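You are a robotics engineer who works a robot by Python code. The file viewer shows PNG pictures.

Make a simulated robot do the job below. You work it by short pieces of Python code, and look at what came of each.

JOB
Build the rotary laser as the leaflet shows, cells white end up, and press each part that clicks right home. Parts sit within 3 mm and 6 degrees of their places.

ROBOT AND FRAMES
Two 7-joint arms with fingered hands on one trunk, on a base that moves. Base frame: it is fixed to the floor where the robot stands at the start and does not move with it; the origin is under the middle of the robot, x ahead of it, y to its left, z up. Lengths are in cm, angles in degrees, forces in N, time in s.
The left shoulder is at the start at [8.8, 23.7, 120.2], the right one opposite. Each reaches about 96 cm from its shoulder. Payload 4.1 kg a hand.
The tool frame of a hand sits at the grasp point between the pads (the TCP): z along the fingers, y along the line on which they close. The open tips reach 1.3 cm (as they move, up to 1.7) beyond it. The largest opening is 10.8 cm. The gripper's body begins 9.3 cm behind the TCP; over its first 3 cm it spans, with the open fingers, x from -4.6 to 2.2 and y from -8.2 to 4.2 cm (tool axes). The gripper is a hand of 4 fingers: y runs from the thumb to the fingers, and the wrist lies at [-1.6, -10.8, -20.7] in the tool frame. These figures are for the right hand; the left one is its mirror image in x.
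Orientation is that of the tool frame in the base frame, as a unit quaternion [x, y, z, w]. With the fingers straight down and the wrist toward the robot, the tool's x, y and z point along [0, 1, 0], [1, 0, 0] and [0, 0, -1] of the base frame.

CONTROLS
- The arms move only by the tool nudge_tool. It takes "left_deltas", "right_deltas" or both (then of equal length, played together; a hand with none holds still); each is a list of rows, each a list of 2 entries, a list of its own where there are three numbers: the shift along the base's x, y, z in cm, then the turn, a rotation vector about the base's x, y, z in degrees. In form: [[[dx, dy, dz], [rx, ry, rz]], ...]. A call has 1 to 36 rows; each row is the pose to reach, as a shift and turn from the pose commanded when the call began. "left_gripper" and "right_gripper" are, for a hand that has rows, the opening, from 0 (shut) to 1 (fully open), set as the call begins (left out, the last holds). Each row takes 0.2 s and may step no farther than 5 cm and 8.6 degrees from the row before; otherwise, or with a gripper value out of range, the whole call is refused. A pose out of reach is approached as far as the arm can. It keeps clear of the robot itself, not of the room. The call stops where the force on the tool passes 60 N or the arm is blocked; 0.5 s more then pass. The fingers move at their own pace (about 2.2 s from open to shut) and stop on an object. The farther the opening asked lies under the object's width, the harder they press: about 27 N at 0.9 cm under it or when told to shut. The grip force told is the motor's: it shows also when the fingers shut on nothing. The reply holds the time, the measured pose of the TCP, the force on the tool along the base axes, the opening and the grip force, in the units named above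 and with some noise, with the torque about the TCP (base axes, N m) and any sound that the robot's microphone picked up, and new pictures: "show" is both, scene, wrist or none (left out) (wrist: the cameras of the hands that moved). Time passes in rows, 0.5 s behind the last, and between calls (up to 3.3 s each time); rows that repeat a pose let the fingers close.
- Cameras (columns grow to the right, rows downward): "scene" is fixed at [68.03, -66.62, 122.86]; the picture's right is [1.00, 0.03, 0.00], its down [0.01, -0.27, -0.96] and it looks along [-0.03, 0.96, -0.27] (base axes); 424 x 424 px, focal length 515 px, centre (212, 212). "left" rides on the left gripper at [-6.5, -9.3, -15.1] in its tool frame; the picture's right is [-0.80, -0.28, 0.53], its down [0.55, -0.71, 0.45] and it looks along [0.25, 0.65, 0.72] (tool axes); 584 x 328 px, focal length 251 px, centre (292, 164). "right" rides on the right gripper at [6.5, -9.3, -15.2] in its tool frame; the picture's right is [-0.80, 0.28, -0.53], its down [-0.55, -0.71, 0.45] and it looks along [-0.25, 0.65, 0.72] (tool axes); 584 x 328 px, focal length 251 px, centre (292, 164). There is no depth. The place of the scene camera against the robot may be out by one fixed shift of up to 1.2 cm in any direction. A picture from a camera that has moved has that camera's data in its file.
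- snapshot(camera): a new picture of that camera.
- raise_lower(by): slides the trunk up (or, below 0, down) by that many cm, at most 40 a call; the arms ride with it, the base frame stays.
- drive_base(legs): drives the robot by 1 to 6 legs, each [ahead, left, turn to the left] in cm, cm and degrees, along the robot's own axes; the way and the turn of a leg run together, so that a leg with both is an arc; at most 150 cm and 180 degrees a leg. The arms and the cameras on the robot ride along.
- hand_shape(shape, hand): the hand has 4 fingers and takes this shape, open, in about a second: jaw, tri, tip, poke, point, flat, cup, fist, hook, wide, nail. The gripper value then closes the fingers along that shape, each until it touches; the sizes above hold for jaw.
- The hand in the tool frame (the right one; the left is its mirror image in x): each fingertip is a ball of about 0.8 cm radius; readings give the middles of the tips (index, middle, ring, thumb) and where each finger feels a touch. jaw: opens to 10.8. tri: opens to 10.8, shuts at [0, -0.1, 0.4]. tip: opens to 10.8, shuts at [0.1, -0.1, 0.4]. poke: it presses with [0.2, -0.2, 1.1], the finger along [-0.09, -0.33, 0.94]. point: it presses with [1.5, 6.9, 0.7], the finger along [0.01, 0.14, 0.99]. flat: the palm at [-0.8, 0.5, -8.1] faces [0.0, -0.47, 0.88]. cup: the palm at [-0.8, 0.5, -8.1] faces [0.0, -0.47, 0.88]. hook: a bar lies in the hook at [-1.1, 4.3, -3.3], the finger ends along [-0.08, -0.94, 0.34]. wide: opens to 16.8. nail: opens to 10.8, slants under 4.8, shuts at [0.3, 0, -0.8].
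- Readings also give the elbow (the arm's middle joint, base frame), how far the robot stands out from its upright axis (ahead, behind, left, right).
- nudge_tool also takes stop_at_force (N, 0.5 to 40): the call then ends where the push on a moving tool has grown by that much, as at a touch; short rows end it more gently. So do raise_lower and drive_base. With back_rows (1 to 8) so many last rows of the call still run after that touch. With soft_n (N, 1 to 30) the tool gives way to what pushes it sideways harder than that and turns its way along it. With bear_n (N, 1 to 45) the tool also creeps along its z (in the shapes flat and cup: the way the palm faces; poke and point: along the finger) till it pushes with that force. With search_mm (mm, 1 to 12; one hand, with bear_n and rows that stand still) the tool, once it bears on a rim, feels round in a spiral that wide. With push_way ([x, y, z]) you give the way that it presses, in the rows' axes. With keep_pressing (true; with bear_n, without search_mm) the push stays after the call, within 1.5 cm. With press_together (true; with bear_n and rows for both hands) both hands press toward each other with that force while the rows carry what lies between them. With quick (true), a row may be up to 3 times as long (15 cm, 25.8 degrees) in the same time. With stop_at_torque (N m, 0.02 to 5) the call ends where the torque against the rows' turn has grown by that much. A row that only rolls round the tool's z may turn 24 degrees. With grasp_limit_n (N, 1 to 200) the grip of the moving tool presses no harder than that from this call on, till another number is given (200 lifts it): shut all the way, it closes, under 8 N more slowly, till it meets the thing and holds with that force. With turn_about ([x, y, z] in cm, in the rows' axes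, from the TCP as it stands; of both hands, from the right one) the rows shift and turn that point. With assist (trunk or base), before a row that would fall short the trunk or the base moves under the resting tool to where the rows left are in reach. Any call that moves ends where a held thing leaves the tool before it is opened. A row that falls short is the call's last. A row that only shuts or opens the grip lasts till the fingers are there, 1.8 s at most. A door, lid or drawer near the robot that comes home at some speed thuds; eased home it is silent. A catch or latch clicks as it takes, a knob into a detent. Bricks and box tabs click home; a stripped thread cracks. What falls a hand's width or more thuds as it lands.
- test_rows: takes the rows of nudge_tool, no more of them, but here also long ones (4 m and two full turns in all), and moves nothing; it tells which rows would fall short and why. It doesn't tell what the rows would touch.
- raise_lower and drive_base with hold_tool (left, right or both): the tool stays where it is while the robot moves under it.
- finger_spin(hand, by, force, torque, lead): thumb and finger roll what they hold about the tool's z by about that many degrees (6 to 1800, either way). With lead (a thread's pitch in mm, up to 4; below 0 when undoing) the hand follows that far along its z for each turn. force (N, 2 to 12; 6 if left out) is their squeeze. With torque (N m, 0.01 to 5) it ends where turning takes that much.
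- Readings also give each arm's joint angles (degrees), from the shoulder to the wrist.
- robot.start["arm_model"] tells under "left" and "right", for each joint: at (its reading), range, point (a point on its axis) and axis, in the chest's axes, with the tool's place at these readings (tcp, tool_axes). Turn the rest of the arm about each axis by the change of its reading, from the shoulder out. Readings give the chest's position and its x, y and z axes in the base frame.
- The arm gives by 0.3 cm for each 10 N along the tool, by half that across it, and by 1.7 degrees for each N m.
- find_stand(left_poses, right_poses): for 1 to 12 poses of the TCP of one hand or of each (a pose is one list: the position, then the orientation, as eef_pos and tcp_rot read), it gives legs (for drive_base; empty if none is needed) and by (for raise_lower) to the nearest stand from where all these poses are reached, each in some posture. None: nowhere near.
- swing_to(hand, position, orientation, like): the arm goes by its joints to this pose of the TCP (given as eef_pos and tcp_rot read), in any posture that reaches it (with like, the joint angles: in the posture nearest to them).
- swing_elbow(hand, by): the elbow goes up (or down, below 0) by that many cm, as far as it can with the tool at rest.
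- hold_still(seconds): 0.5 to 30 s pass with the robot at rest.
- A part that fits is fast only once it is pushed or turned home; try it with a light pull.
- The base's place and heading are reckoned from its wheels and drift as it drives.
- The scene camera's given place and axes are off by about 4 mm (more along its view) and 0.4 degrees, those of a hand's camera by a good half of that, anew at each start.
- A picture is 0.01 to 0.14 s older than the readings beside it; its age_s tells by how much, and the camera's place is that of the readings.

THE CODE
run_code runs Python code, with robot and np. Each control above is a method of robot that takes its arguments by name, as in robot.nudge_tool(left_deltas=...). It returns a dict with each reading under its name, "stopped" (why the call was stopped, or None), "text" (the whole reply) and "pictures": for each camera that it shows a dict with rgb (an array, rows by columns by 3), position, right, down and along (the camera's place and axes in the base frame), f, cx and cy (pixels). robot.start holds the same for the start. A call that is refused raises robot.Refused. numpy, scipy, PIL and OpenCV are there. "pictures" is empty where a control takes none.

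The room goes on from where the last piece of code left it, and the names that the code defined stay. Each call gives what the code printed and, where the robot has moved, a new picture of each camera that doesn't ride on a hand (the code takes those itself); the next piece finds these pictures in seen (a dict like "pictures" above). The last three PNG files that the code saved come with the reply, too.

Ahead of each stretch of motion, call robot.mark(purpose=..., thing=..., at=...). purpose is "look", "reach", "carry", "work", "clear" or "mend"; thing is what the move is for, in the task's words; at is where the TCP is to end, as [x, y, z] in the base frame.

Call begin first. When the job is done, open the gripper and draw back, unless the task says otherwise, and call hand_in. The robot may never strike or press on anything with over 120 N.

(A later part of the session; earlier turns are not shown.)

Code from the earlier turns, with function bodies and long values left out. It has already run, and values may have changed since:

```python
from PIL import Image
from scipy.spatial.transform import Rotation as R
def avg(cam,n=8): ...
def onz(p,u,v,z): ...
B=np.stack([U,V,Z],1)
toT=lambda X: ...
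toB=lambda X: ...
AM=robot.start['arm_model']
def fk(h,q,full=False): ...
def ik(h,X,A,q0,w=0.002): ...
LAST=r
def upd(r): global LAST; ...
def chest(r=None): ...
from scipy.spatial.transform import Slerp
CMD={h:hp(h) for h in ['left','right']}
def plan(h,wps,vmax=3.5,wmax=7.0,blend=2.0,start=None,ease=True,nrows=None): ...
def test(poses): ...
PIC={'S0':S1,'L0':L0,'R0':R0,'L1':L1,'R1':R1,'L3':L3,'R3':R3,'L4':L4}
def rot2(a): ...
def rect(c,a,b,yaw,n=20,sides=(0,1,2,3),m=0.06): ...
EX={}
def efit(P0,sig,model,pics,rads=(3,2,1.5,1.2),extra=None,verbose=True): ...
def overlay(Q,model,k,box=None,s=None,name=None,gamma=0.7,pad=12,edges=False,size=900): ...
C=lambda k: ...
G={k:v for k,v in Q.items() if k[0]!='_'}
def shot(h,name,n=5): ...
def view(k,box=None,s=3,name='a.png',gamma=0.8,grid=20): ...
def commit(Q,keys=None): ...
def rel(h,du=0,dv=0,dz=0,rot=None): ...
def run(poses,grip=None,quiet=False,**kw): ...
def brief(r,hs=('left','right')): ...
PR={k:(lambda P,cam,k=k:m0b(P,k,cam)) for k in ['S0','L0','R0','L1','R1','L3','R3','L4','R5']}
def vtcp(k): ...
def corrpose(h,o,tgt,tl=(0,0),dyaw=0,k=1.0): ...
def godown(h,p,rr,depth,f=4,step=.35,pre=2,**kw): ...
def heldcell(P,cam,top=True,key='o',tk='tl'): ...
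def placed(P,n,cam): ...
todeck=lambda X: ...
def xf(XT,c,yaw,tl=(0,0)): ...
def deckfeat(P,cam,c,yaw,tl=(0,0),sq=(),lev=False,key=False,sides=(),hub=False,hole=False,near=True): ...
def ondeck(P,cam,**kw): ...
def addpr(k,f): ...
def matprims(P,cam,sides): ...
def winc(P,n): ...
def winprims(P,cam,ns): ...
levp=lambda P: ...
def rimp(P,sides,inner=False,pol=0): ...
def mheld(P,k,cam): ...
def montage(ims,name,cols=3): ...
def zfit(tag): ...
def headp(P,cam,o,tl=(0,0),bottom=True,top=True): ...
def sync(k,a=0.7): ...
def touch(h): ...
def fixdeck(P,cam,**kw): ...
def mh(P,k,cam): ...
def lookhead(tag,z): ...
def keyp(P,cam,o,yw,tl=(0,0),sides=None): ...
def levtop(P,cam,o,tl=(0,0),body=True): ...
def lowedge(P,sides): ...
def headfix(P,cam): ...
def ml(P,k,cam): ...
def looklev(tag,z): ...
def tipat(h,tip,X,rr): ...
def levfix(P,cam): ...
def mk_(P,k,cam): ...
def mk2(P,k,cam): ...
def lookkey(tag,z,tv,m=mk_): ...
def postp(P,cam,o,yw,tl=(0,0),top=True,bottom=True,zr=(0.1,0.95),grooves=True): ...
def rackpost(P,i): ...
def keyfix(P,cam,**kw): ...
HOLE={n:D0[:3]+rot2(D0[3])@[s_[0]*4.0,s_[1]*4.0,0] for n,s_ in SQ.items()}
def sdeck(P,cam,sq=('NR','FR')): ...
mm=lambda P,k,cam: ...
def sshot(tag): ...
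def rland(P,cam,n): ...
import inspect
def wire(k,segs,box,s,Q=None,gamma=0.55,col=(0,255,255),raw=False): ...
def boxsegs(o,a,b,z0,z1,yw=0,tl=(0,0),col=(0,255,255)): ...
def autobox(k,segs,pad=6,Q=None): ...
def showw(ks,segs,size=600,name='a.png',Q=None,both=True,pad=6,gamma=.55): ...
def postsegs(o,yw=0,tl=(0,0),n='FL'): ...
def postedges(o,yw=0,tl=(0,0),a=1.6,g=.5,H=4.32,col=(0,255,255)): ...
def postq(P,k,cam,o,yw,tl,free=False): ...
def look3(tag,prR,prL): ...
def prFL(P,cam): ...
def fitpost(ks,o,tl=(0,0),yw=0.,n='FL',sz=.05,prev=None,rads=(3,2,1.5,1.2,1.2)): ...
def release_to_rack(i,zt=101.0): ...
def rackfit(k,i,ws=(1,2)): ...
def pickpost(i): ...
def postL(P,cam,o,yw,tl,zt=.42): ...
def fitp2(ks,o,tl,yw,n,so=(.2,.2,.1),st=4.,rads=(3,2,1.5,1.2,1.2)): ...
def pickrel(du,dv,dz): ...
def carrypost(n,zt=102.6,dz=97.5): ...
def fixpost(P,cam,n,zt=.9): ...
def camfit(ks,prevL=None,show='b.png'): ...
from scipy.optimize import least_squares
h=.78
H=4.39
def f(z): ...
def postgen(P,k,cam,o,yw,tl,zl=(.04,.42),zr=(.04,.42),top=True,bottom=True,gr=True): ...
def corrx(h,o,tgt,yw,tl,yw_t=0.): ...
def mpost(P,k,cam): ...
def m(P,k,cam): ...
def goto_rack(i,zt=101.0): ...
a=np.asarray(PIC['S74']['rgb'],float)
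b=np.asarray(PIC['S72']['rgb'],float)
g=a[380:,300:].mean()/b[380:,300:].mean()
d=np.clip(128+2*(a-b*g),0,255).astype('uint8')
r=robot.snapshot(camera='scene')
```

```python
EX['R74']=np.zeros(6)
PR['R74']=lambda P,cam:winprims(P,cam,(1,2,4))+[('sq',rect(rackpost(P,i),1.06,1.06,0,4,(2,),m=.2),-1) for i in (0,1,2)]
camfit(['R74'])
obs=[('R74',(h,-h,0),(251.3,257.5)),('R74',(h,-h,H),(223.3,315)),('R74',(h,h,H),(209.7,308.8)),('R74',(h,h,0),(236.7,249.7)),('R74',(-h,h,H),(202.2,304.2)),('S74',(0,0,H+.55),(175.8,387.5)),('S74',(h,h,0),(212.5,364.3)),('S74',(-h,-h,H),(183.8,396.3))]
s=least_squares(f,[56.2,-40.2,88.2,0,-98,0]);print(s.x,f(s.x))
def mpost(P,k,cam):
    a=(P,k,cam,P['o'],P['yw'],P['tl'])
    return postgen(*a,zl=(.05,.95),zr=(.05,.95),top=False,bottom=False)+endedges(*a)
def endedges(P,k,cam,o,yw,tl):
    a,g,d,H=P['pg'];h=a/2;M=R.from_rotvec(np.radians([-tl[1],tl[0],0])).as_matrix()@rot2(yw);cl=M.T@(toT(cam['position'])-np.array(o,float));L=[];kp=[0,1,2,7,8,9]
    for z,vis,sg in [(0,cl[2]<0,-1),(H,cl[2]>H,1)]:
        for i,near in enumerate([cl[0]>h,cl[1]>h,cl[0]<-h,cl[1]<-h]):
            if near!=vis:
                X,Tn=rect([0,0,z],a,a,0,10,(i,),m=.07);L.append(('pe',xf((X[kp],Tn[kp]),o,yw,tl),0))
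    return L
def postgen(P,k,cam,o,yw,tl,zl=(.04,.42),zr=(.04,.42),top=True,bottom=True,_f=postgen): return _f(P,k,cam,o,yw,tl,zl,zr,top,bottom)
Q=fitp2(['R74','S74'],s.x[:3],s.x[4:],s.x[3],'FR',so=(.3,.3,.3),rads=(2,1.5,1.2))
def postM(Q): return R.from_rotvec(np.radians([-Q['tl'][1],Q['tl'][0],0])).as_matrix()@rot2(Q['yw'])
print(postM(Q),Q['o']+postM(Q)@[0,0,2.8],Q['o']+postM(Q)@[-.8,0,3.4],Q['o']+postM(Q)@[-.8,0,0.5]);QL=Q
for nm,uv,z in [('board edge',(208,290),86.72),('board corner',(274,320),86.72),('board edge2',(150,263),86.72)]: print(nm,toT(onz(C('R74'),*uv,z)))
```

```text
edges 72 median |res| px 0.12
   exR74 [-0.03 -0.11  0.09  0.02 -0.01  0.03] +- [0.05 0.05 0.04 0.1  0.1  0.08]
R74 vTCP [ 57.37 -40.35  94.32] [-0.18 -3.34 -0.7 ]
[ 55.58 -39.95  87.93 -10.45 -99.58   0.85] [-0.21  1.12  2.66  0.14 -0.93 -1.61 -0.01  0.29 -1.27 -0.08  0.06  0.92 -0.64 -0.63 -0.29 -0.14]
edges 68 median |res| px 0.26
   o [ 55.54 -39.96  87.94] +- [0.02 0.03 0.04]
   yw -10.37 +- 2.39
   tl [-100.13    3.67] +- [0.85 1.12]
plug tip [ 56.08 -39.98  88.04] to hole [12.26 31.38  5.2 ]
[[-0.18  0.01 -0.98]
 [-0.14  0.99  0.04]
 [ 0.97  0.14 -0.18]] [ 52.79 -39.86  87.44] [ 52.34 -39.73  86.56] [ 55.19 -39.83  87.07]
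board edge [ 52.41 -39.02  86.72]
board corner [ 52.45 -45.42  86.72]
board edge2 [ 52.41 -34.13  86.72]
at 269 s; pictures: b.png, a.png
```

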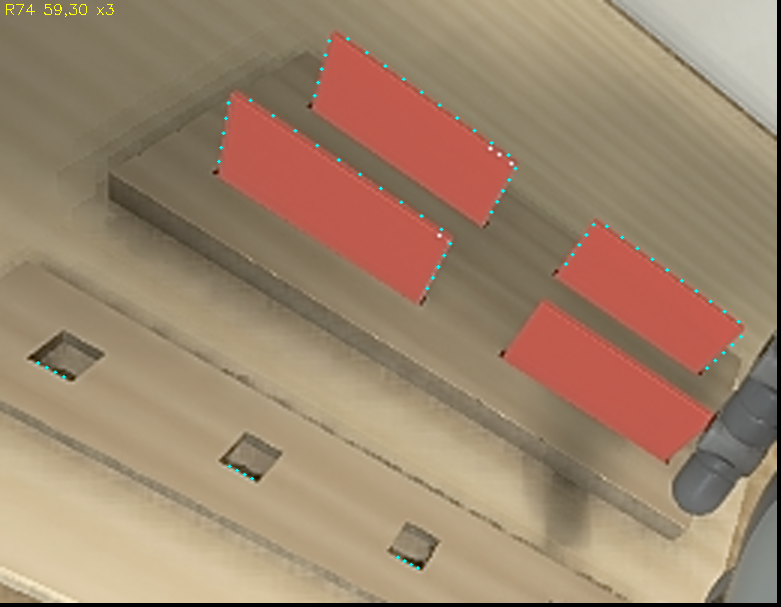

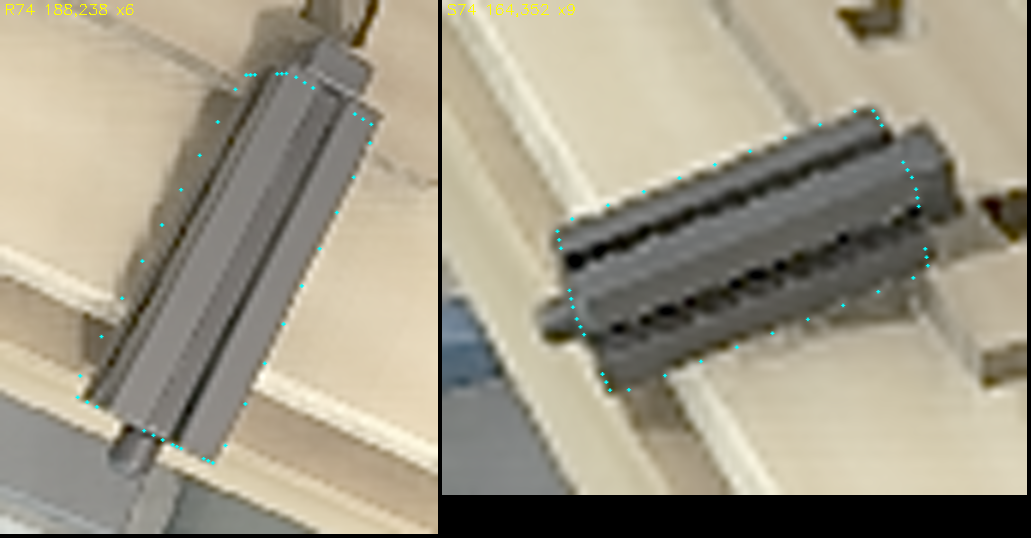

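```python
def M2p(M):
    ax=M[:,2];a=np.degrees(np.arccos(np.clip(ax[2],-1,1)));tl=ax[:2]/max(np.linalg.norm(ax[:2]),1e-9)*a
    M1=R.from_rotvec(np.radians([-tl[1],tl[0],0])).as_matrix().T@M;return np.degrees(np.arctan2(M1[1,0],M1[0,0])),tl
def lieM(yaw,slope): return rot2(yaw)@R.from_rotvec(np.radians([0,-90-slope,0])).as_matrix()
def mlie(P,k,cam):
    yw,tl=M2p(lieM(*P['a']));return mpost({**P,'yw':yw,'tl':tl},k,cam)
Q=efit({**G,'o':np.array([55.65,-40.05,88.15]),'a':np.array([-2.,11])},{'o':[.2,.2,.1],'a':[3,1]},mlie,['R74','S74'],rads=(2,1.5,1.2))
montage([overlay(Q,mlie,k,size=600,gamma=.5) for k in ['R74','S74']],'a.png')
ML=lieM(*Q['a']);OL=Q['o'];print(ML,OL+ML@[0,0,2.8])
def RM(M): return R.from_matrix(B@M)
def handM(z,y):
    z=np.array(z,float);z/=np.linalg.norm(z);y=np.array(y,float);y-=z*(y@z);y/=np.linalg.norm(y);return np.stack([np.cross(y,z),y,z],1)
def relM(theta,sy):
    """hand axes in the post's frame: fingers along the post from its pin end, tipped by theta toward the post's +x face"""
    t=np.radians(theta);return handM([-np.sin(t),0,-np.cos(t)],[0,sy,0])
for sy in(-1,1):
  for th in(30,45,60):
    Mh=ML@relM(th,sy);p=OL+ML@[0,0,2.8]-Mh[:,2]*.35
    print('---',sy,th,Mh[:,2]);test({'right':[(toB(p-Mh[:,2]*5),RM(Mh)),(toB(p),RM(Mh))]})
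```

```text
edges 71 median |res| px 0.21
   o [ 55.68 -40.05  88.08] +- [0.01 0.03 0.03]
   a [-1.89 11.03] +- [0.65 0.62]
[[-0.19  0.03 -0.98]
 [ 0.01  1.    0.03]
 [ 0.98  0.   -0.19]] [ 52.93 -39.96  87.54]
--- -1 30 [ 0.95 -0.03 -0.33]
2 rows: right hand would fall short: row 1, 2 (row 1: the arm would meet the robot's body; short by 3.8 cm and 39.0 degrees; another posture of the arm reaches the last pose; with assist the robot looks for a place from which the rows are in reach)
right fingertips at the last pose, as now bent (base frame): [[65.4, -17.0, 87.6], [59.3, -16.6, 88.5], [57.8, -16.8, 87.1], [63.6, -12.9, 87.5]]
--- -1 45 [ 0.83 -0.03 -0.56]
2 rows: right hand would fall short: row 1, 2 (row 1: the arm would meet the robot's body; short by 5.2 cm and 56.0 degrees; another posture of the arm reaches the last pose; with assist the robot looks for a place from which the rows are in reach)
right fingertips at the last pose, as now bent (base frame): [[65.4, -17.0, 87.6], [59.7, -16.5, 89.9], [58.0, -16.8, 88.9], [63.6, -12.9, 87.6]]
--- -1 60 [ 0.66 -0.02 -0.75]
2 rows: right hand would fall short: row 1, 2 (row 1: joint 5, 7 at its end (1 is at the shoulder); short by 6.4 cm and 76.0 degrees; another posture of the arm reaches the last pose; with assist the robot looks for a place from which the rows are in reach)
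right fingertips at the last pose, as now bent (base frame): [[65.4, -17.0, 87.6], [60.4, -16.2, 91.1], [58.5, -16.5, 90.6], [63.6, -12.9, 87.6]]
--- 1 30 [ 0.95 -0.03 -0.33]
2 rows: right hand would fall short: row 1, 2 (row 1: joint 5, 7 at its end (1 is at the shoulder); short by 7.5 cm and 75.0 degrees; another posture of the arm reaches the last pose; with assist the robot looks for a place from which the rows are in reach)
right fingertips at the last pose, as now bent (base frame): [[63.7, -12.9, 87.6], [60.2, -17.1, 90.2], [60.1, -17.6, 92.2], [65.4, -17.1, 87.7]]
--- 1 45 [ 0.83 -0.03 -0.56]
2 rows: right hand would fall short: row 1, 2 (row 1: joint 5, 7 at its end (1 is at the shoulder); short by 5.2 cm and 53.0 degrees; another posture of the arm reaches the last pose; with assist the robot looks for a place from which the rows are in reach)
right fingertips at the last pose, as now bent (base frame): [[63.7, -12.9, 87.6], [61.0, -16.8, 91.4], [61.3, -17.1, 93.4], [65.4, -17.1, 87.7]]
--- 1 60 [ 0.66 -0.02 -0.75]
2 rows: right hand would fall short: row 1, 2 (row 1: joint 5, 7 at its end (1 is at the shoulder); short by 2.5 cm and 28.0 degrees; another posture of the arm reaches the last pose; with assist the robot looks for a place from which the rows are in reach)
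right fingertips at the last pose, as now bent (base frame): [[63.7, -12.9, 87.6], [62.0, -16.4, 92.3], [62.9, -16.5, 94.2], [65.4, -17.1, 87.7]]
at 269 s; pictures: scene, a.png
```

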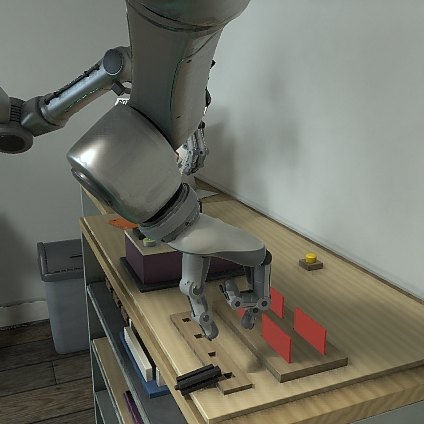

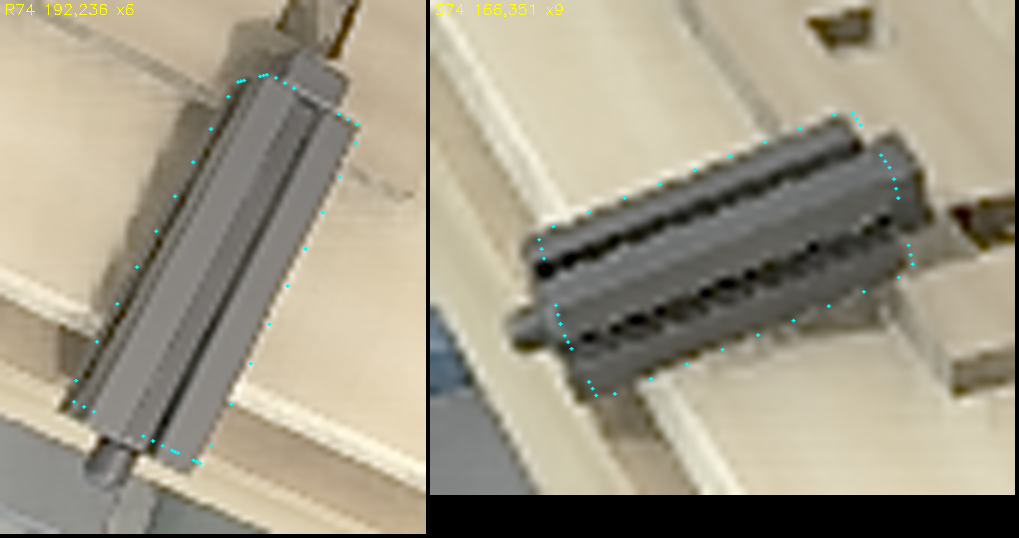

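```python
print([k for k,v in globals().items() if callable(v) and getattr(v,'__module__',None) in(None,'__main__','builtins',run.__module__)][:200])
am=robot.start['arm_model'];print(am['right']);print({k:v for k,v in LAST.items() if 'chest' in k or 'robot' in k})
```

```text
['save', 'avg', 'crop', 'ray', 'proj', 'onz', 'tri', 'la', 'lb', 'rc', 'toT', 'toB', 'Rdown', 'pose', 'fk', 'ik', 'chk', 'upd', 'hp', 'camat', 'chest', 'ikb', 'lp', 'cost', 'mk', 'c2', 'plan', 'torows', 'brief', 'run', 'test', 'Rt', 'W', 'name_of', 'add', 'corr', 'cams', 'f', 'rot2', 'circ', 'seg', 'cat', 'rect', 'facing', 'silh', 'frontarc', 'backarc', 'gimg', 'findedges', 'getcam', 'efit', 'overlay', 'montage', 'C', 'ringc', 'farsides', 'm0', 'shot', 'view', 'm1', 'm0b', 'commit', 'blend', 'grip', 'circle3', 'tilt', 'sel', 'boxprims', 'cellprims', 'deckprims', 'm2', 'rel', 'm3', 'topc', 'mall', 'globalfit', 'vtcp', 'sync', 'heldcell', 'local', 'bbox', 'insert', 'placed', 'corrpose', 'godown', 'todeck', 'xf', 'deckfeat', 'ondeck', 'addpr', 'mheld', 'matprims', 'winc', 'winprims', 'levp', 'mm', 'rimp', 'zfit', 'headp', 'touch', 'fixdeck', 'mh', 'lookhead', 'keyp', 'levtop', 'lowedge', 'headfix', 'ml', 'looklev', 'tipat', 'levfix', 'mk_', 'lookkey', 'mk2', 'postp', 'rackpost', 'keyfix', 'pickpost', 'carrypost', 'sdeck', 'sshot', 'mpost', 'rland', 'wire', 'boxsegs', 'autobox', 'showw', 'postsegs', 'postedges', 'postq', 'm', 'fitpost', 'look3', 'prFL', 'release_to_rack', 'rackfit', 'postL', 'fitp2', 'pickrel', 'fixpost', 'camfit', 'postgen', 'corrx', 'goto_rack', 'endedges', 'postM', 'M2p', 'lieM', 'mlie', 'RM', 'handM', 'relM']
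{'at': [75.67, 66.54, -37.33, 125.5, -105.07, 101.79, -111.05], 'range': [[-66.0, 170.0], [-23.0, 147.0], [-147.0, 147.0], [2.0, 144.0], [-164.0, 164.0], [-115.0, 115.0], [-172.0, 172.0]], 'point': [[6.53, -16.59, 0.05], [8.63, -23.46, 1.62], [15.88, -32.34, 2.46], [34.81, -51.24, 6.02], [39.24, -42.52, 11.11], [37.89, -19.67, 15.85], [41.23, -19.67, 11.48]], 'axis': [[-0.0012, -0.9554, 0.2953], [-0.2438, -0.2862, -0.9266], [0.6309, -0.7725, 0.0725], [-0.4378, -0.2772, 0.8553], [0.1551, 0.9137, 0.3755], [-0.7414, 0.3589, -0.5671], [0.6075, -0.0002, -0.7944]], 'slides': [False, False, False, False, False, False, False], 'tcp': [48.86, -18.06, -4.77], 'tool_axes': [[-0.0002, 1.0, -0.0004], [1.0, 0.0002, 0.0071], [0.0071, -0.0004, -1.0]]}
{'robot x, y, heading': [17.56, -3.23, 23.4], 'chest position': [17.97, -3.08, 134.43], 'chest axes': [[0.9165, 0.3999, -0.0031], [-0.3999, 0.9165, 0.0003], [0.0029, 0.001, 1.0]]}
at 269 s; pictures: none, as the robot has not moved
```

```python
rng=np.random.default_rng(0)
def margin(h,q): rg=np.array(AM[h]['range']);return np.minimum(q-rg[:,0],rg[:,1]-q)
def sols(h,x,rr,n=14,ch=None):
    c,A=ch or chest();X=A.T@(x-c);M=A.T@rr.as_matrix();rg=np.array(AM[h]['range']);out=[]
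    for i in range(n):
        q0=np.array(LAST[h+'_joint angles']) if i==0 else rng.uniform(rg[:,0]+15,rg[:,1]-15)
        q,e=ik(h,X,M,q0,w=.001)
        if e<.1: out.append(q)
    return out
def best(h,x,rr,ch=None,n=14):
    S=sols(h,x,rr,n,ch);qc=np.array(LAST[h+'_joint angles']);c,A=ch or chest()
    S.sort(key=lambda q:-min(margin(h,q).min(),20)+.05*np.abs(q-qc).max())
    return [(q.round().astype(int).tolist(),int(margin(h,q).min()),toT(c+A@fk(h,q,True)[2][3]).round().tolist()) for q in S[:2]]
import time;t0=time.time()
for sy in(-1,1):
  for th in(25,40,55,79):
    Mh=ML@relM(th,sy);p=OL+ML@[0,0,2.8]-Mh[:,2]*.35
    print(sy,th,best('right',toB(p),RM(Mh)))
print(time.time()-t0)
```

```text
-1 25 [([-38, -7, -6, 101, -115, -34, -160], 12, [1.0, -27.0, 102.0]), ([-38, -7, -7, 101, -114, -34, -160], 11, [1.0, -27.0, 102.0])]
-1 40 [([-19, 34, -39, 131, 126, 89, -24], 12, [11.0, -53.0, 103.0]), ([-1, 43, -74, 114, -48, -105, -170], 2, [21.0, -58.0, 105.0])]
-1 55 [([-26, 14, -33, 118, -57, -77, 143], 26, [6.0, -40.0, 100.0]), ([-34, -10, -16, 116, -65, -53, 127], 12, [4.0, -25.0, 101.0])]
-1 79 [([76, 39, -125, 122, -133, 92, 36], 21, [59.0, -48.0, 129.0]), ([70, 43, -118, 123, -136, 97, 30], 17, [56.0, -52.0, 127.0])]
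1 25 [([-35, 29, -12, 104, -46, 31, -23], 31, [1.0, -50.0, 106.0]), ([-34, 38, -22, 109, -21, 22, -44], 32, [3.0, -55.0, 108.0])]
1 40 [([-33, 37, -10, 109, -70, 27, 16], 33, [3.0, -55.0, 108.0]), ([-30, 52, -29, 116, -21, 6, -27], 27, [7.0, -62.0, 113.0])]
1 55 [([-18, 67, -39, 115, -52, 3, 28], 28, [15.0, -68.0, 118.0]), ([-18, 67, -38, 115, -56, 4, 32], 29, [15.0, -68.0, 118.0])]
1 79 [([26, 83, -84, 115, -50, 4, 62], 28, [31.0, -71.0, 129.0]), ([27, 84, -88, 123, -9, -4, 20], 21, [30.0, -71.0, 129.0])]
9.434715032577515
at 269 s; pictures: none, as the robot has not moved
```

```python
TH=45
MhP=ML@relM(TH,1);OL=np.array([55.62,-40.05,88.08]);gp=OL+ML@[0,0,2.3];pP=gp-MhP[:,2]*.5
pre=pP-MhP[:,2]*5+[0,0,1.5]
MhF=rot2(-90)@relM(TH,1);pF=HOLE['FR']+[0,0,2.3]-MhF[:,2]*.5
print('pick',pP,'pre',pre,best('right',toB(pre),RM(MhP)));print('place',pF,best('right',toB(pF),RM(MhF)))
def jpath(h,q0,q1,n=10,show=True):
    c,A=chest();out=[]
    for t in np.linspace(0,1,n+1)[1:]:
        q=np.array(q0)*(1-t)+np.array(q1)*t;X,M,pts=fk(h,q,True);out.append((c+A@X,R.from_matrix(A@M)))
        if show: print(round(t,2),toT(c+A@X).round(1),'z',toT(A@M[:,2]).round(2),'y',toT(A@M[:,1]).round(2),'wrist',toT(c+A@pts[5]).round(),'el',toT(c+A@pts[3]).round())
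    return out
q0=np.array(LAST['right_joint angles']);q1,e=ik('right',chest()[1].T@(toB(pre)-chest()[0]),chest()[1].T@B@MhP,np.array([-25,55,-25,112,-90,25,10.]));print(q1,e)
jp=jpath('right',q0,q1)
```

```text
pick [ 52.95 -39.96  87.92] pre [ 48.8  -39.82  92.21] [([-38, 52, -15, 120, -68, 15, 26], 23, [3.0, -62.0, 115.0]), ([-38, 26, 7, 119, -91, 47, 38], 24, [-1.0, -49.0, 107.0])]
place [68.34 -8.95 95.89] [([25, 35, -40, 108, -146, 46, -110], 18, [40.0, -53.0, 106.0]), ([33, 41, -51, 109, -149, 42, -96], 14, [44.0, -55.0, 111.0])]
[-37.91  50.91 -13.51 119.93 -70.54  17.33  28.28] 0.0002635407587940095
0.1 [ 52.5 -35.4  91.9] z [-0.1   0.28 -0.96] y [ 0.96 -0.21 -0.16] wrist [ 44. -40. 113.] el [ 39. -69. 131.]
0.2 [ 48.9 -30.4  90.9] z [-0.18  0.55 -0.82] y [ 0.83 -0.37 -0.43] wrist [ 43. -39. 112.] el [ 38. -69. 127.]
0.3 [ 46.4 -26.   91.3] z [-0.15  0.77 -0.62] y [ 0.59 -0.43 -0.69] wrist [ 42. -38. 111.] el [ 35. -68. 123.]
0.4 [ 45.4 -22.7  92.6] z [-0.01  0.92 -0.4 ] y [ 0.27 -0.38 -0.88] wrist [ 41. -38. 110.] el [ 32. -68. 120.]
0.5 [ 45.7 -20.9  94.1] z [ 0.21  0.95 -0.22] y [-0.07 -0.21 -0.97] wrist [ 41. -38. 109.] el [ 28. -68. 117.]
0.6 [ 47.  -20.9  95.4] z [ 0.47  0.87 -0.12] y [-0.36  0.06 -0.93] wrist [ 40. -39. 109.] el [ 24. -67. 115.]
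0.7 [ 48.7 -22.9  95.8] z [ 0.71  0.7  -0.12] y [-0.52  0.39 -0.77] wrist [ 39. -41. 108.] el [ 19. -66. 113.]
0.8 [ 50.  -27.   95.3] z [ 0.86  0.46 -0.22] y [-0.5   0.7  -0.51] wrist [ 37. -43. 107.] el [ 13. -65. 113.]
0.9 [ 50.3 -32.7  94. ] z [ 0.9   0.2  -0.38] y [-0.3   0.92 -0.24] wrist [ 35. -46. 106.] el [  8. -63. 113.]
1.0 [ 48.8 -39.8  92.2] z [ 0.83 -0.03 -0.56] y [0.03 1.   0.  ] wrist [ 32. -50. 105.] el [  3. -62. 115.]
at 269 s; pictures: none, as the robot has not moved
```

```python
c0,r0=CMD['right'];Rpre=RM(MhP)
sl=Slerp([0,1],R.concatenate([r0,Rpre]))
for k,(w,mid) in enumerate([(0,[52,-39,95.5]),(.3,[51,-37,95.5]),(.6,[50,-33,95.5]),(1,[49,-30,96])]):
    rm=Slerp([0,1],R.concatenate([sl(.5),jp[4][1]]))(w)
    ps=plan('right',[(toB(mid),rm),(toB(pre),Rpre)],vmax=3.5,wmax=7.5,blend=3)
    print(k);test({'right':ps})
```

```text
0
17 rows: right hand would fall short: row 9, 10, 11, 12, 13, 14, 15, 16, 17 (row 9: joint 5, 7 at its end (1 is at the shoulder); short by 0.5 cm and 4.0 degrees; another posture of the arm reaches the last pose; with assist the robot looks for a place from which the rows are in reach)
right fingertips at the last pose, as now bent (base frame): [[60.2, -14.3, 92.1], [57.4, -18.3, 95.9], [57.8, -18.6, 97.9], [61.8, -18.5, 92.2]]
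1
19 rows: right hand would fall short: row 12, 13, 14, 15, 16, 17, 18, 19 (row 12: joint 5, 7 at its end (1 is at the shoulder); short by 0.5 cm and 8.0 degrees; another posture of the arm reaches the last pose; with assist the robot looks for a place from which the rows are in reach)
right fingertips at the last pose, as now bent (base frame): [[60.2, -14.3, 92.1], [57.4, -18.3, 95.9], [57.8, -18.6, 97.9], [61.8, -18.5, 92.2]]
2
31 rows: right hand would fall short: row 24, 25, 26, 27, 28, 29, 30, 31 (row 24: joint 5, 7 at its end (1 is at the shoulder); short by 0.5 cm and 8.0 degrees; another posture of the arm reaches the last pose; with assist the robot looks for a place from which the rows are in reach)
right fingertips at the last pose, as now bent (base frame): [[60.2, -14.3, 92.1], [57.4, -18.3, 95.9], [57.8, -18.6, 97.9], [61.8, -18.5, 92.2]]
3
Traceback (most recent call last):
  File "code170", line 6, in <module>
    print(k);test({'right':ps})
             ~~~~^^^^^^^^^^^^^^
  File "code14", line 46, in test
    r=robot.test_rows(**{h+'_deltas':torows(h,list(v)+[v[-1]]*(n-len(v))) for h,v in poses.items()});print(n,'rows:',r['text']);return r
Refused: the rows must be a list of 1 to 36 entries
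at 269 s; pictures: scene
```

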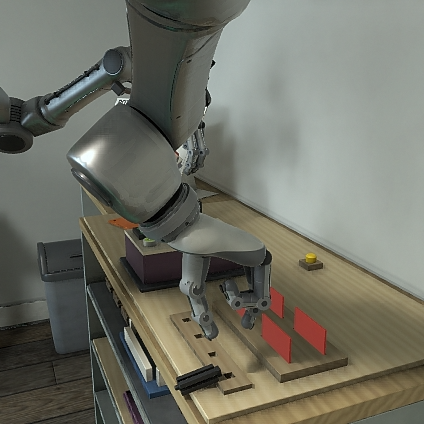

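```python
def hpts(h,g=2.9):
    s=1 if h=='right' else -1
    P=[[0,2.2+.8,1.2],[0,-3,1.2],[1.5,5.8,-3.5],[-1.5,5.8,-3.5],[2.2,6.5,-8],[-4.8,5.5,-8],[-4.5,5.5,-4.5],[-3.6,-1,-5],[1.5,-5,-4],[-1.5,-5,-4],[2.2,-8,-10],[-4.6,-8,-10],[8.5,-9.3,-15.2],[6.5,-11,-14]]
    return np.array(P)*[s,1,1]
def mkpath(q0,q1,n,pos):
    jp=jpath('right',q0,q1,60,False);Rs=[CMD['right'][1]]+[r for _,r in jp];Rs[-1]=Rpre
    cum=np.r_[0,np.cumsum([(Rs[i+1]*Rs[i].inv()).magnitude() for i in range(60)])];print('total turn',np.degrees(cum[-1]))
    sl=Slerp(cum,R.concatenate(Rs));P=np.array([CMD['right'][0]]+[p for p,_ in jp]);out=[]
    for i in range(1,n+1):
        t=i/n;a=cum[-1]*t;pj=np.array([np.interp(a,cum,P[:,k]) for k in range(3)]);out.append((pos(t,pj),sl(min(a,cum[-1]))))
    return out
for wj in (1,.6,.3):
    pos=lambda t,pj:wj*pj+(1-wj)*(c0*(1-t)+toB(pre)*t)+np.array([0,0,3.5*np.sin(np.pi*t)])
    ps=mkpath(q0,q1,32,pos);print(wj);test({'right':ps})
```

```text
total turn 261.48133235219495
1
32 rows: right hand would fall short: row 23, 24, 25, 26, 27, 28, 29, 30, 31, 32 (row 23: joint 4 at its end (1 is at the shoulder); short by 0.7 cm and 212.0 degrees; another posture of the arm reaches the last pose; with assist the robot looks for a place from which the rows are in reach)
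right fingertips at the last pose, as now bent (base frame): [[60.2, -14.3, 92.1], [57.4, -18.3, 95.9], [57.8, -18.6, 97.9], [61.8, -18.5, 92.2]]
total turn 261.48133235219495
0.6
32 rows: right hand would fall short: row 23 (row 23: joint 4 at its end (1 is at the shoulder); short by 0.3 cm and 206.0 degrees; another posture of the arm reaches the last pose; with assist the robot looks for a place from which the rows are in reach)
right fingertips at the last pose, as now bent (base frame): [[60.2, -14.3, 92.1], [57.4, -18.3, 95.9], [57.8, -18.6, 97.9], [61.8, -18.5, 92.2]]
total turn 261.48133235219495
0.3
32 rows: right hand would fall short: row 23, 24, 25, 26, 27, 28, 29, 30, 31, 32 (row 23: joint 4 at its end (1 is at the shoulder); short by 0.2 cm and 188.0 degrees; another posture of the arm reaches the last pose; with assist the robot looks for a place from which the rows are in reach)
right fingertips at the last pose, as now bent (base frame): [[60.2, -14.3, 92.1], [57.4, -18.3, 95.9], [57.8, -18.6, 97.9], [61.8, -18.5, 92.2]]
at 269 s; pictures: scene
```

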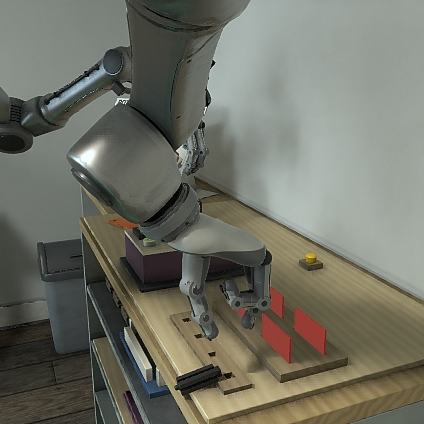

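```python
def torows(h,poses):
    x0,r0=CMD[h];out=[];pv=np.zeros(3)
    for p,r in poses:
        v=(r*r0.inv()).as_rotvec();a=np.linalg.norm(v)
        if a>1.5:
            alt=v*(a-2*np.pi)/a
            if np.linalg.norm(alt-pv)<np.linalg.norm(v-pv):v=alt
        pv=v;out.append([[float(a) for a in p-x0],[float(a) for a in np.degrees(v)]])
    return out
wj=.55
pos=lambda t,pj:wj*pj+(1-wj)*(c0*(1-t)+toB(pre)*t)+np.array([0,0,3.5*np.sin(np.pi*t)])
ps=mkpath(q0,q1,33,pos);test({'right':ps})
for p,r in ps[::3]+ps[-1:]:
    X=toT(p+r.apply(hpts('right')));m_=X[:,0]>49.5
    print(toT(p).round(1),'lowest over table',X[m_][np.argmin(X[m_,2])].round(1) if m_.any() else None,'max v',X[:,1].max().round(1))
rows=np.array(torows('right',ps));print(np.linalg.norm(np.diff(rows[:,1],axis=0),axis=1).max())
```

```text
total turn 261.48133235219495
33 rows: every row is in reach
right fingertips at the last pose, as now bent (base frame): [[60.2, -14.3, 92.1], [57.4, -18.3, 95.9], [57.8, -18.6, 97.9], [61.8, -18.5, 92.2]]
[ 56.  -39.3  94.1] lowest over table [ 59.  -39.4  92.9] max v -31.5
[ 53.4 -36.5  93.9] lowest over table [ 56.  -36.9  92. ] max v -32.2
[ 51.3 -33.9  94.4] lowest over table [ 53.3 -34.3  92. ] max v -31.9
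[ 49.9 -31.7  95.4] lowest over table [ 51.9 -37.7  92.4] max v -29.5
[ 49.2 -30.2  96.5] lowest over table [ 51.7 -35.5  92.7] max v -28.0
[ 49.1 -29.4  97.3] lowest over table [ 49.7 -27.7 100. ] max v -27.7
[ 49.4 -29.5  97.7] lowest over table [ 51.  -28.6 100.4] max v -28.3
[ 49.9 -30.4  97.5] lowest over table [ 52.2 -30.5  99.8] max v -28.5
[ 50.2 -32.   96.7] lowest over table [ 49.6 -29.6  94.7] max v -28.4
[ 50.2 -34.5  95.3] lowest over table [ 50.1 -31.6  93.9] max v -29.2
[ 49.6 -37.5  93.5] lowest over table [ 50.2 -34.5  92.6] max v -31.7
[ 48.8 -39.8  92.2] lowest over table [ 49.9 -36.9  91.5] max v -33.1
8.097454639726054
at 269 s; pictures: scene
```

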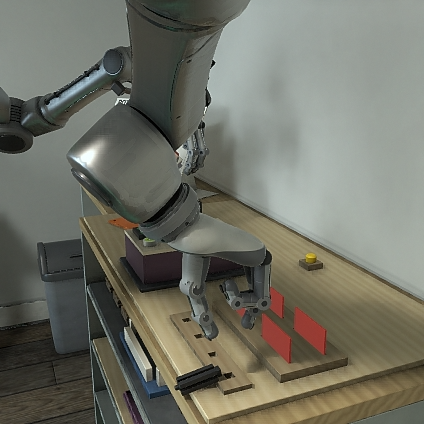

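```python
robot.mark(purpose="mend",thing="the toppled post",at=toB(pP).tolist())
r=run({'right':ps})
shot('right','R75');shot('left','L75');sshot('75')
view('R75',(0,0,584,328),3,'a.png',gamma=.65);view('S75',(0,150,424,424),4,'b.png')
```

```text
t=276.4 right T[ 48.71 -39.91  92.37] cmd[ 48.8  -39.82  92.21] yaw 88.0 z[ 0.83 -0.03 -0.56] F[0.06 0.63 0.  ] tq[0.01 0.01 0.  ] gap 2.9 gf 0.0 q[-37, 60, -28, 131, -2, -3, -41] el[  5. -65. 119.]
at 276 s; pictures: scene, a.png, b.png
```

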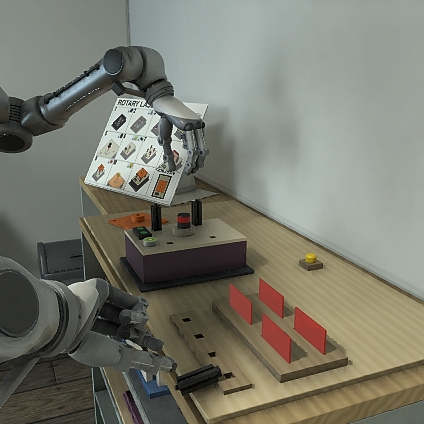

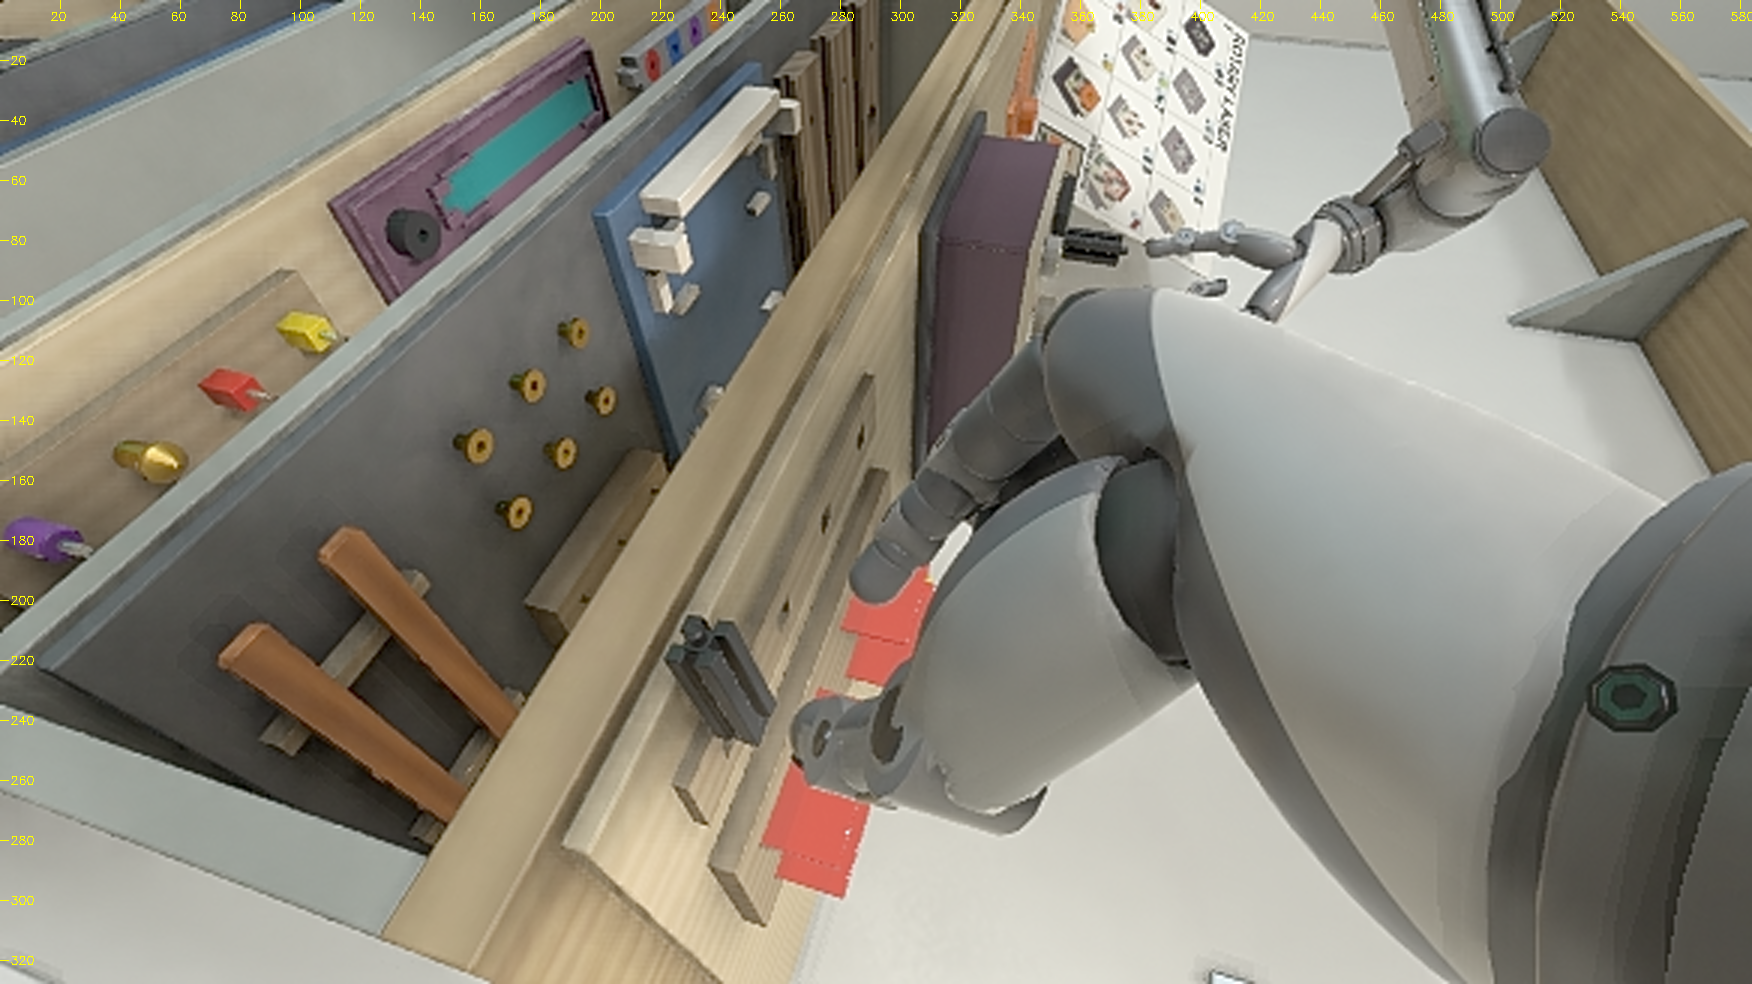

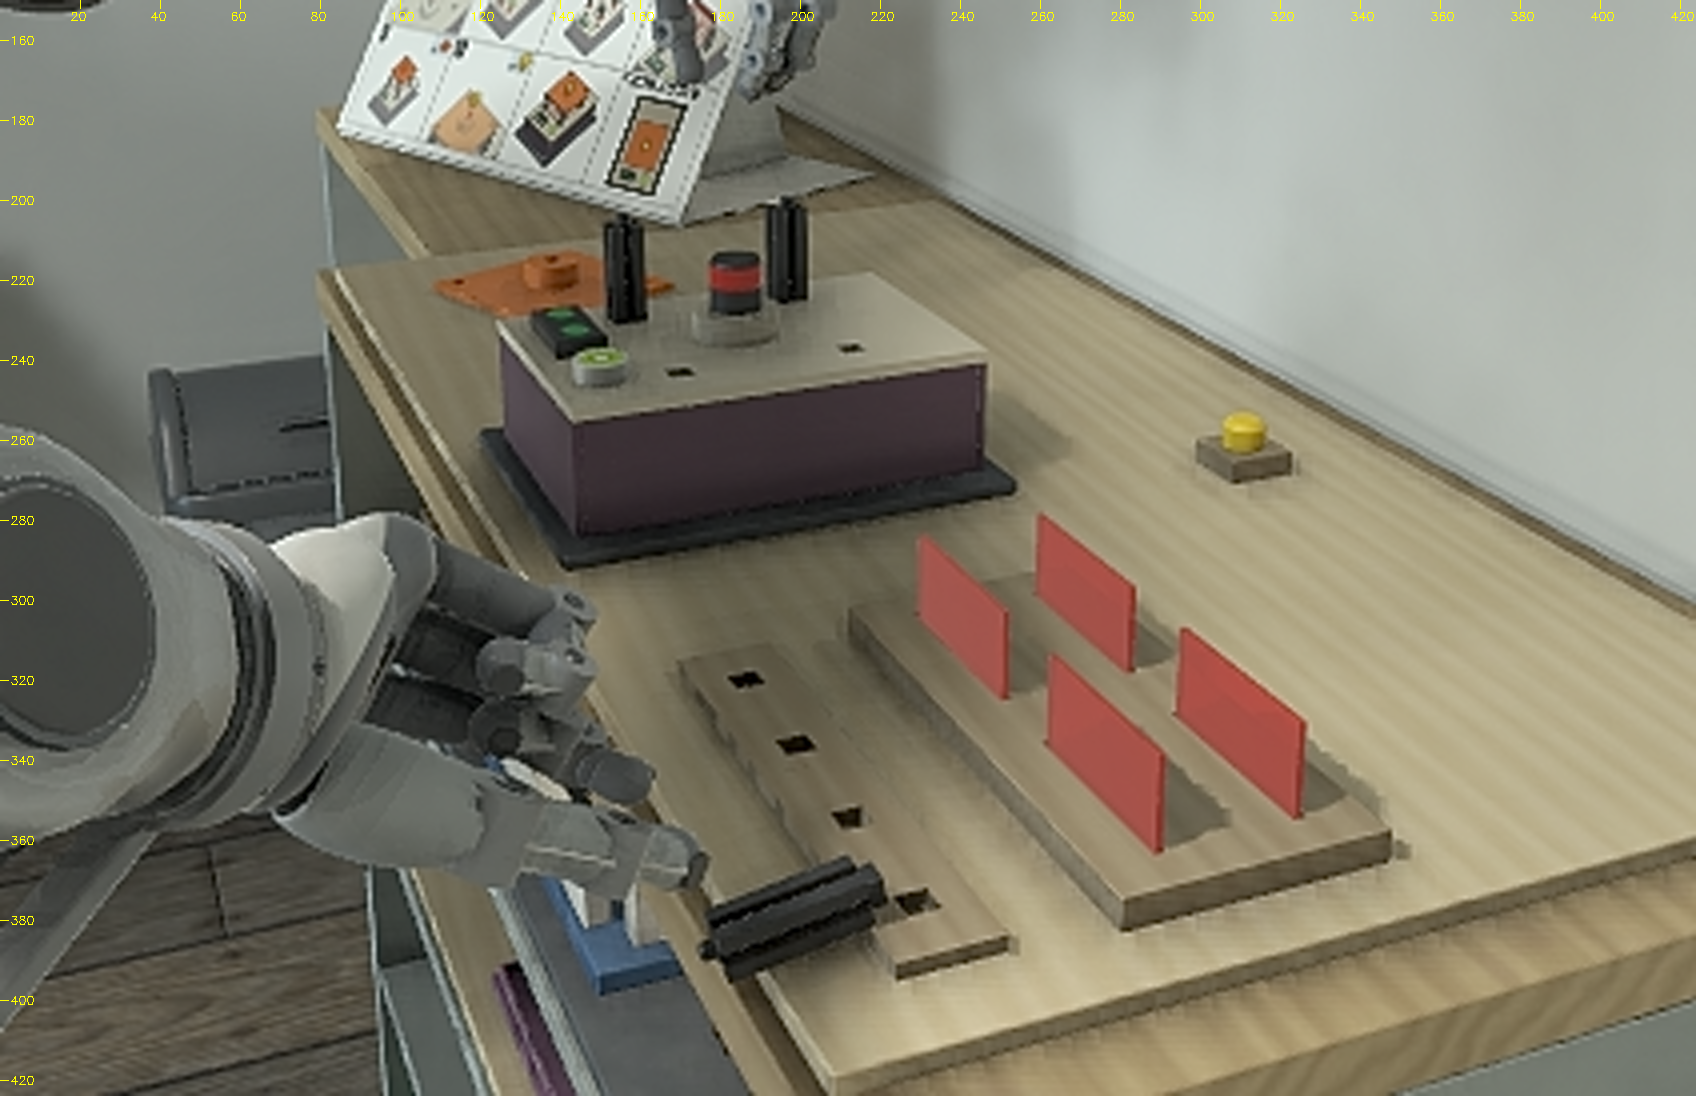

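```python
m=lambda P,k,cam:mlie(P,k,cam)
Q=efit({**G,'o':OL,'a':np.array([-1.9,11]),'exR75':np.zeros(6)},{'o':[.08,.08,.05],'a':[1.5,.7],'exR75':[.12]*3+[.12]*3},m,['R75','R74','S75'],rads=(3,2,1.5,1.2));commit(Q,['exR75'])
montage([overlay(Q,mlie,k,size=600,gamma=.5) for k in ['R75','R74','S75']],'a.png')
ML=lieM(*Q['a']);OL=Q['o'];x,rr=vtcp('R75');print(toT(x),OL+ML@[0,0,2.3])
```

```text
edges 119 median |res| px 0.2
   o [ 55.51 -40.05  88.05] +- [0.01 0.02 0.02]
   a [-2.55 11.25] +- [0.39 0.4 ]
   exR75 [-0.   -0.13  0.03  0.06 -0.    0.01] +- [0.05 0.05 0.1  0.11 0.11 0.12]
[ 48.77 -39.85  92.19] [ 53.26 -39.95  87.6 ]
at 276 s; pictures: a.png
```

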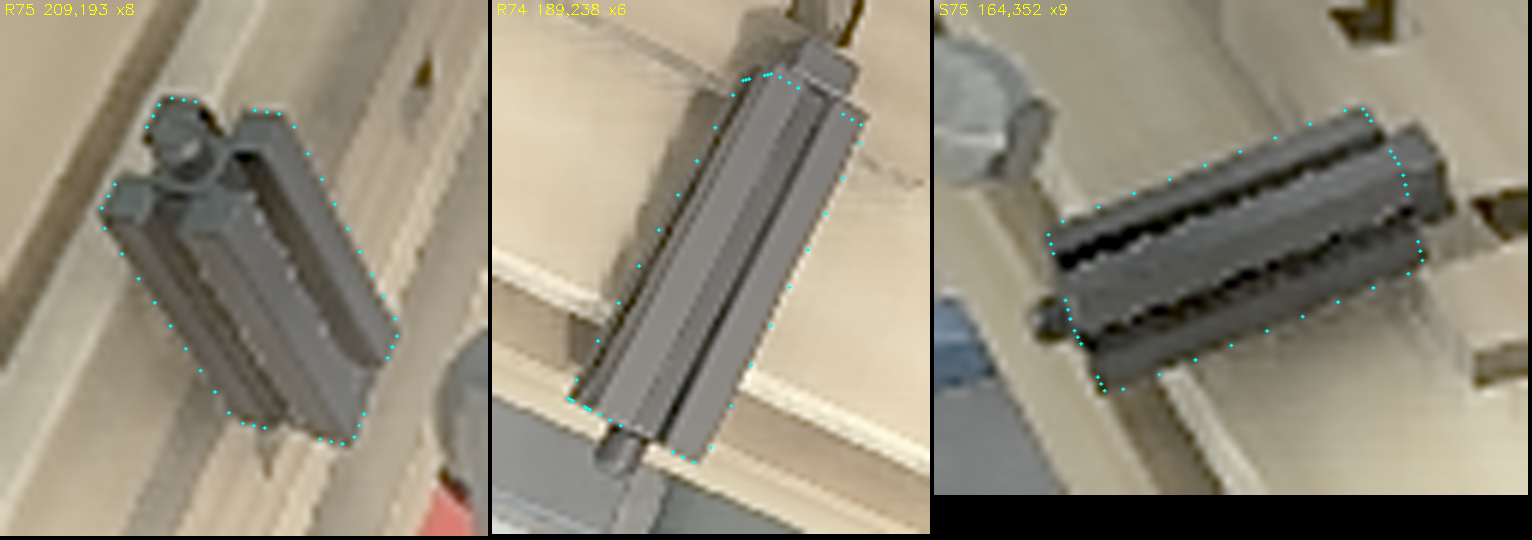

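```python
sync('R75',.8)
MhP=ML@relM(TH,1);gp=OL+ML@[0,0,2.3];pP=gp-MhP@[.1,0,.5]+[0,0,.05];print(pP)
ps=plan('right',[(toB(pP+[-.5,0,1.4]),RM(MhP),1.6),(toB(pP),RM(MhP),.6)],blend=1)
r=run({'right':ps},stop_at_force=3)
shot('right','R76');sshot('76')
Q=efit({**G,'o':OL,'a':np.array([-2.5,11.2]),'exR76':EX['R75'].copy()},{'o':[.02,.02,.02],'a':[.4,.4],'exR76':[.12]*3+[.12]*3},mlie,['R76'],rads=(3,2,1.5,1.2));commit(Q,['exR76'])
x,rr=vtcp('R76');print('vTCP',toT(x),'want',pP)
montage([overlay(Q,mlie,'R76',size=700,gamma=.5,pad=25),view('S76',(150,330,250,410),8,'b.png')],'a.png')
```

```text
sync right [-0.04 -0.02 -0.02] [-0.08 -0.13  0.05]
[ 52.9  -39.93  88.01]
t=279.2 right T[ 52.85 -39.9   88.17] cmd[ 52.9  -39.93  88.01] yaw 87.5 z[ 0.83 -0.04 -0.56] F[ 0.42 -0.29  1.2 ] tq[0.   0.   0.01] gap 2.9 gf 0.1 q[-28, 56, -33, 123, -1, -2, -41] el[  8. -64. 115.]
edges 32 median |res| px 0.12
   o [ 55.51 -40.05  88.05] +- [0.02 0.02 0.02]
   a [-2.53 11.04] +- [0.35 0.34]
   exR76 [-0.04 -0.18 -0.03  0.07 -0.01  0.01] +- [0.05 0.05 0.09 0.11 0.11 0.12]
vTCP [ 52.77 -39.82  88.1 ] want [ 52.9  -39.93  88.01]
at 279 s; pictures: scene, b.png, a.png
```

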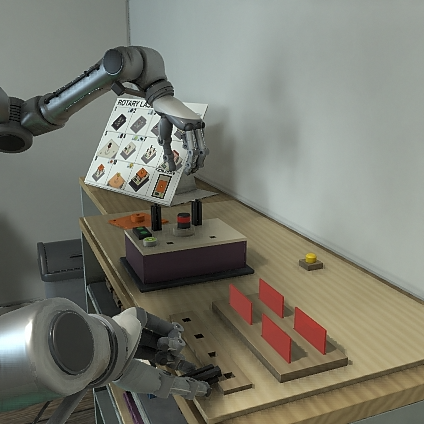

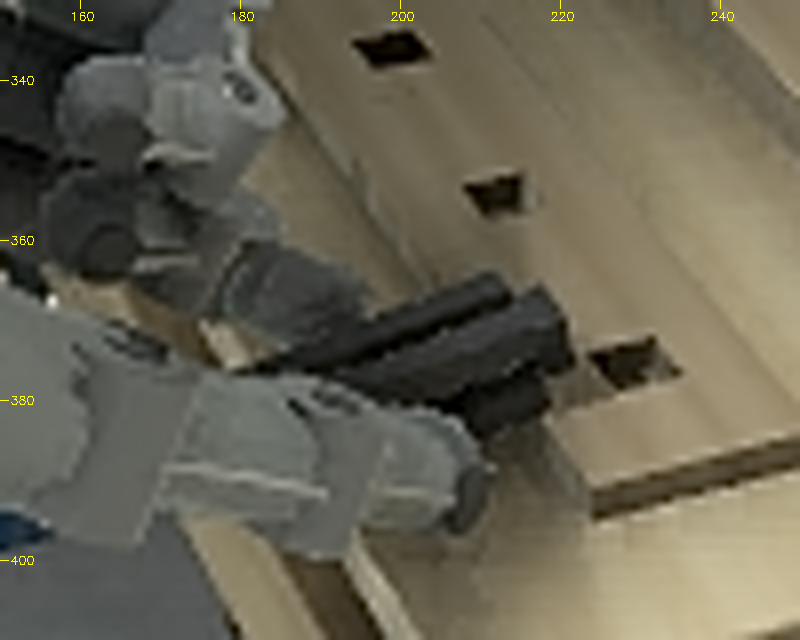

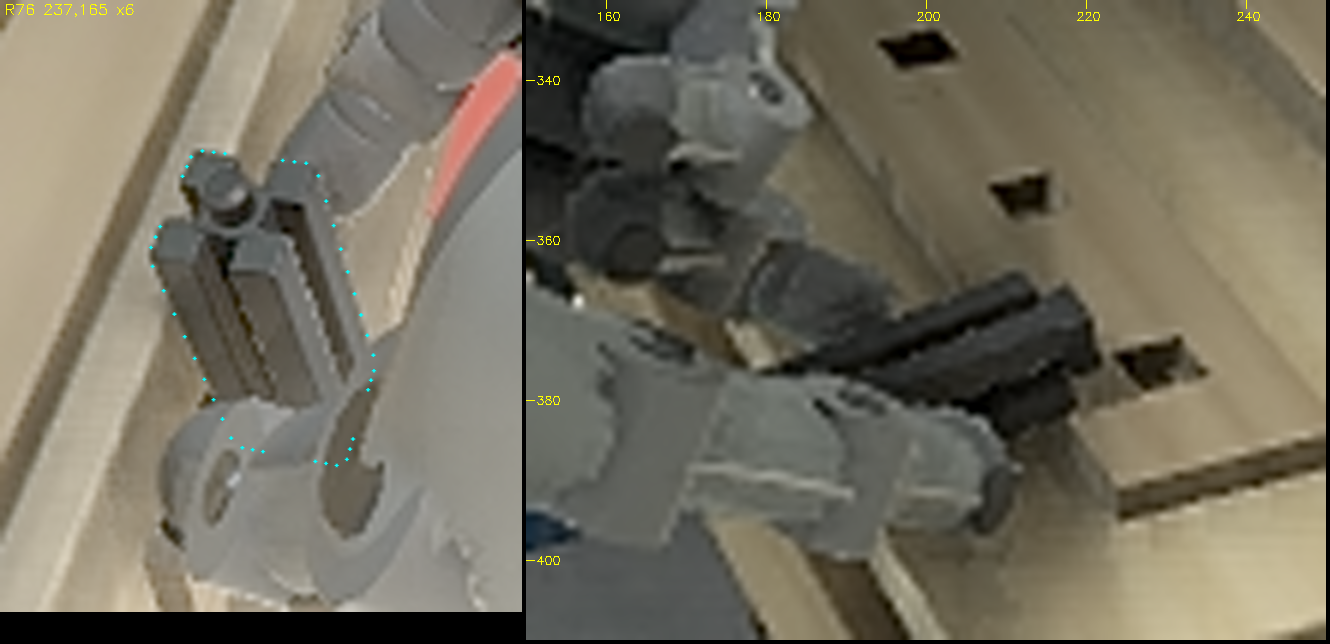

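```python
r=run({'right':[rel('right',.05,-.05,-.13)]*6},grip={'right':0.0},grasp_limit_n=4)
print(LAST['right_fingertips'])
```

```text
t=280.9 right T[ 52.8  -40.01  87.92] cmd[ 52.95 -39.98  87.88] yaw 87.5 z[ 0.83 -0.04 -0.56] F[-0.13 -0.05  1.  ] tq[0.   0.01 0.03] gap 1.23 gf 4.0 q[-28, 56, -33, 122, -1, -2, -41] el[  8. -64. 115.]
  > right_mean force: [0.11, -0.26, 0.53]
  > right_touch: [[0.03, 0.74, 0.41], -, -, [-0.03, -0.87, 0.38]]
[[0.04, 1.37, 0.4], [-0.91, -0.25, -5.69], [-2.7, -0.61, -6.6], [-0.01, -1.34, 0.29]]
at 281 s; pictures: scene
```

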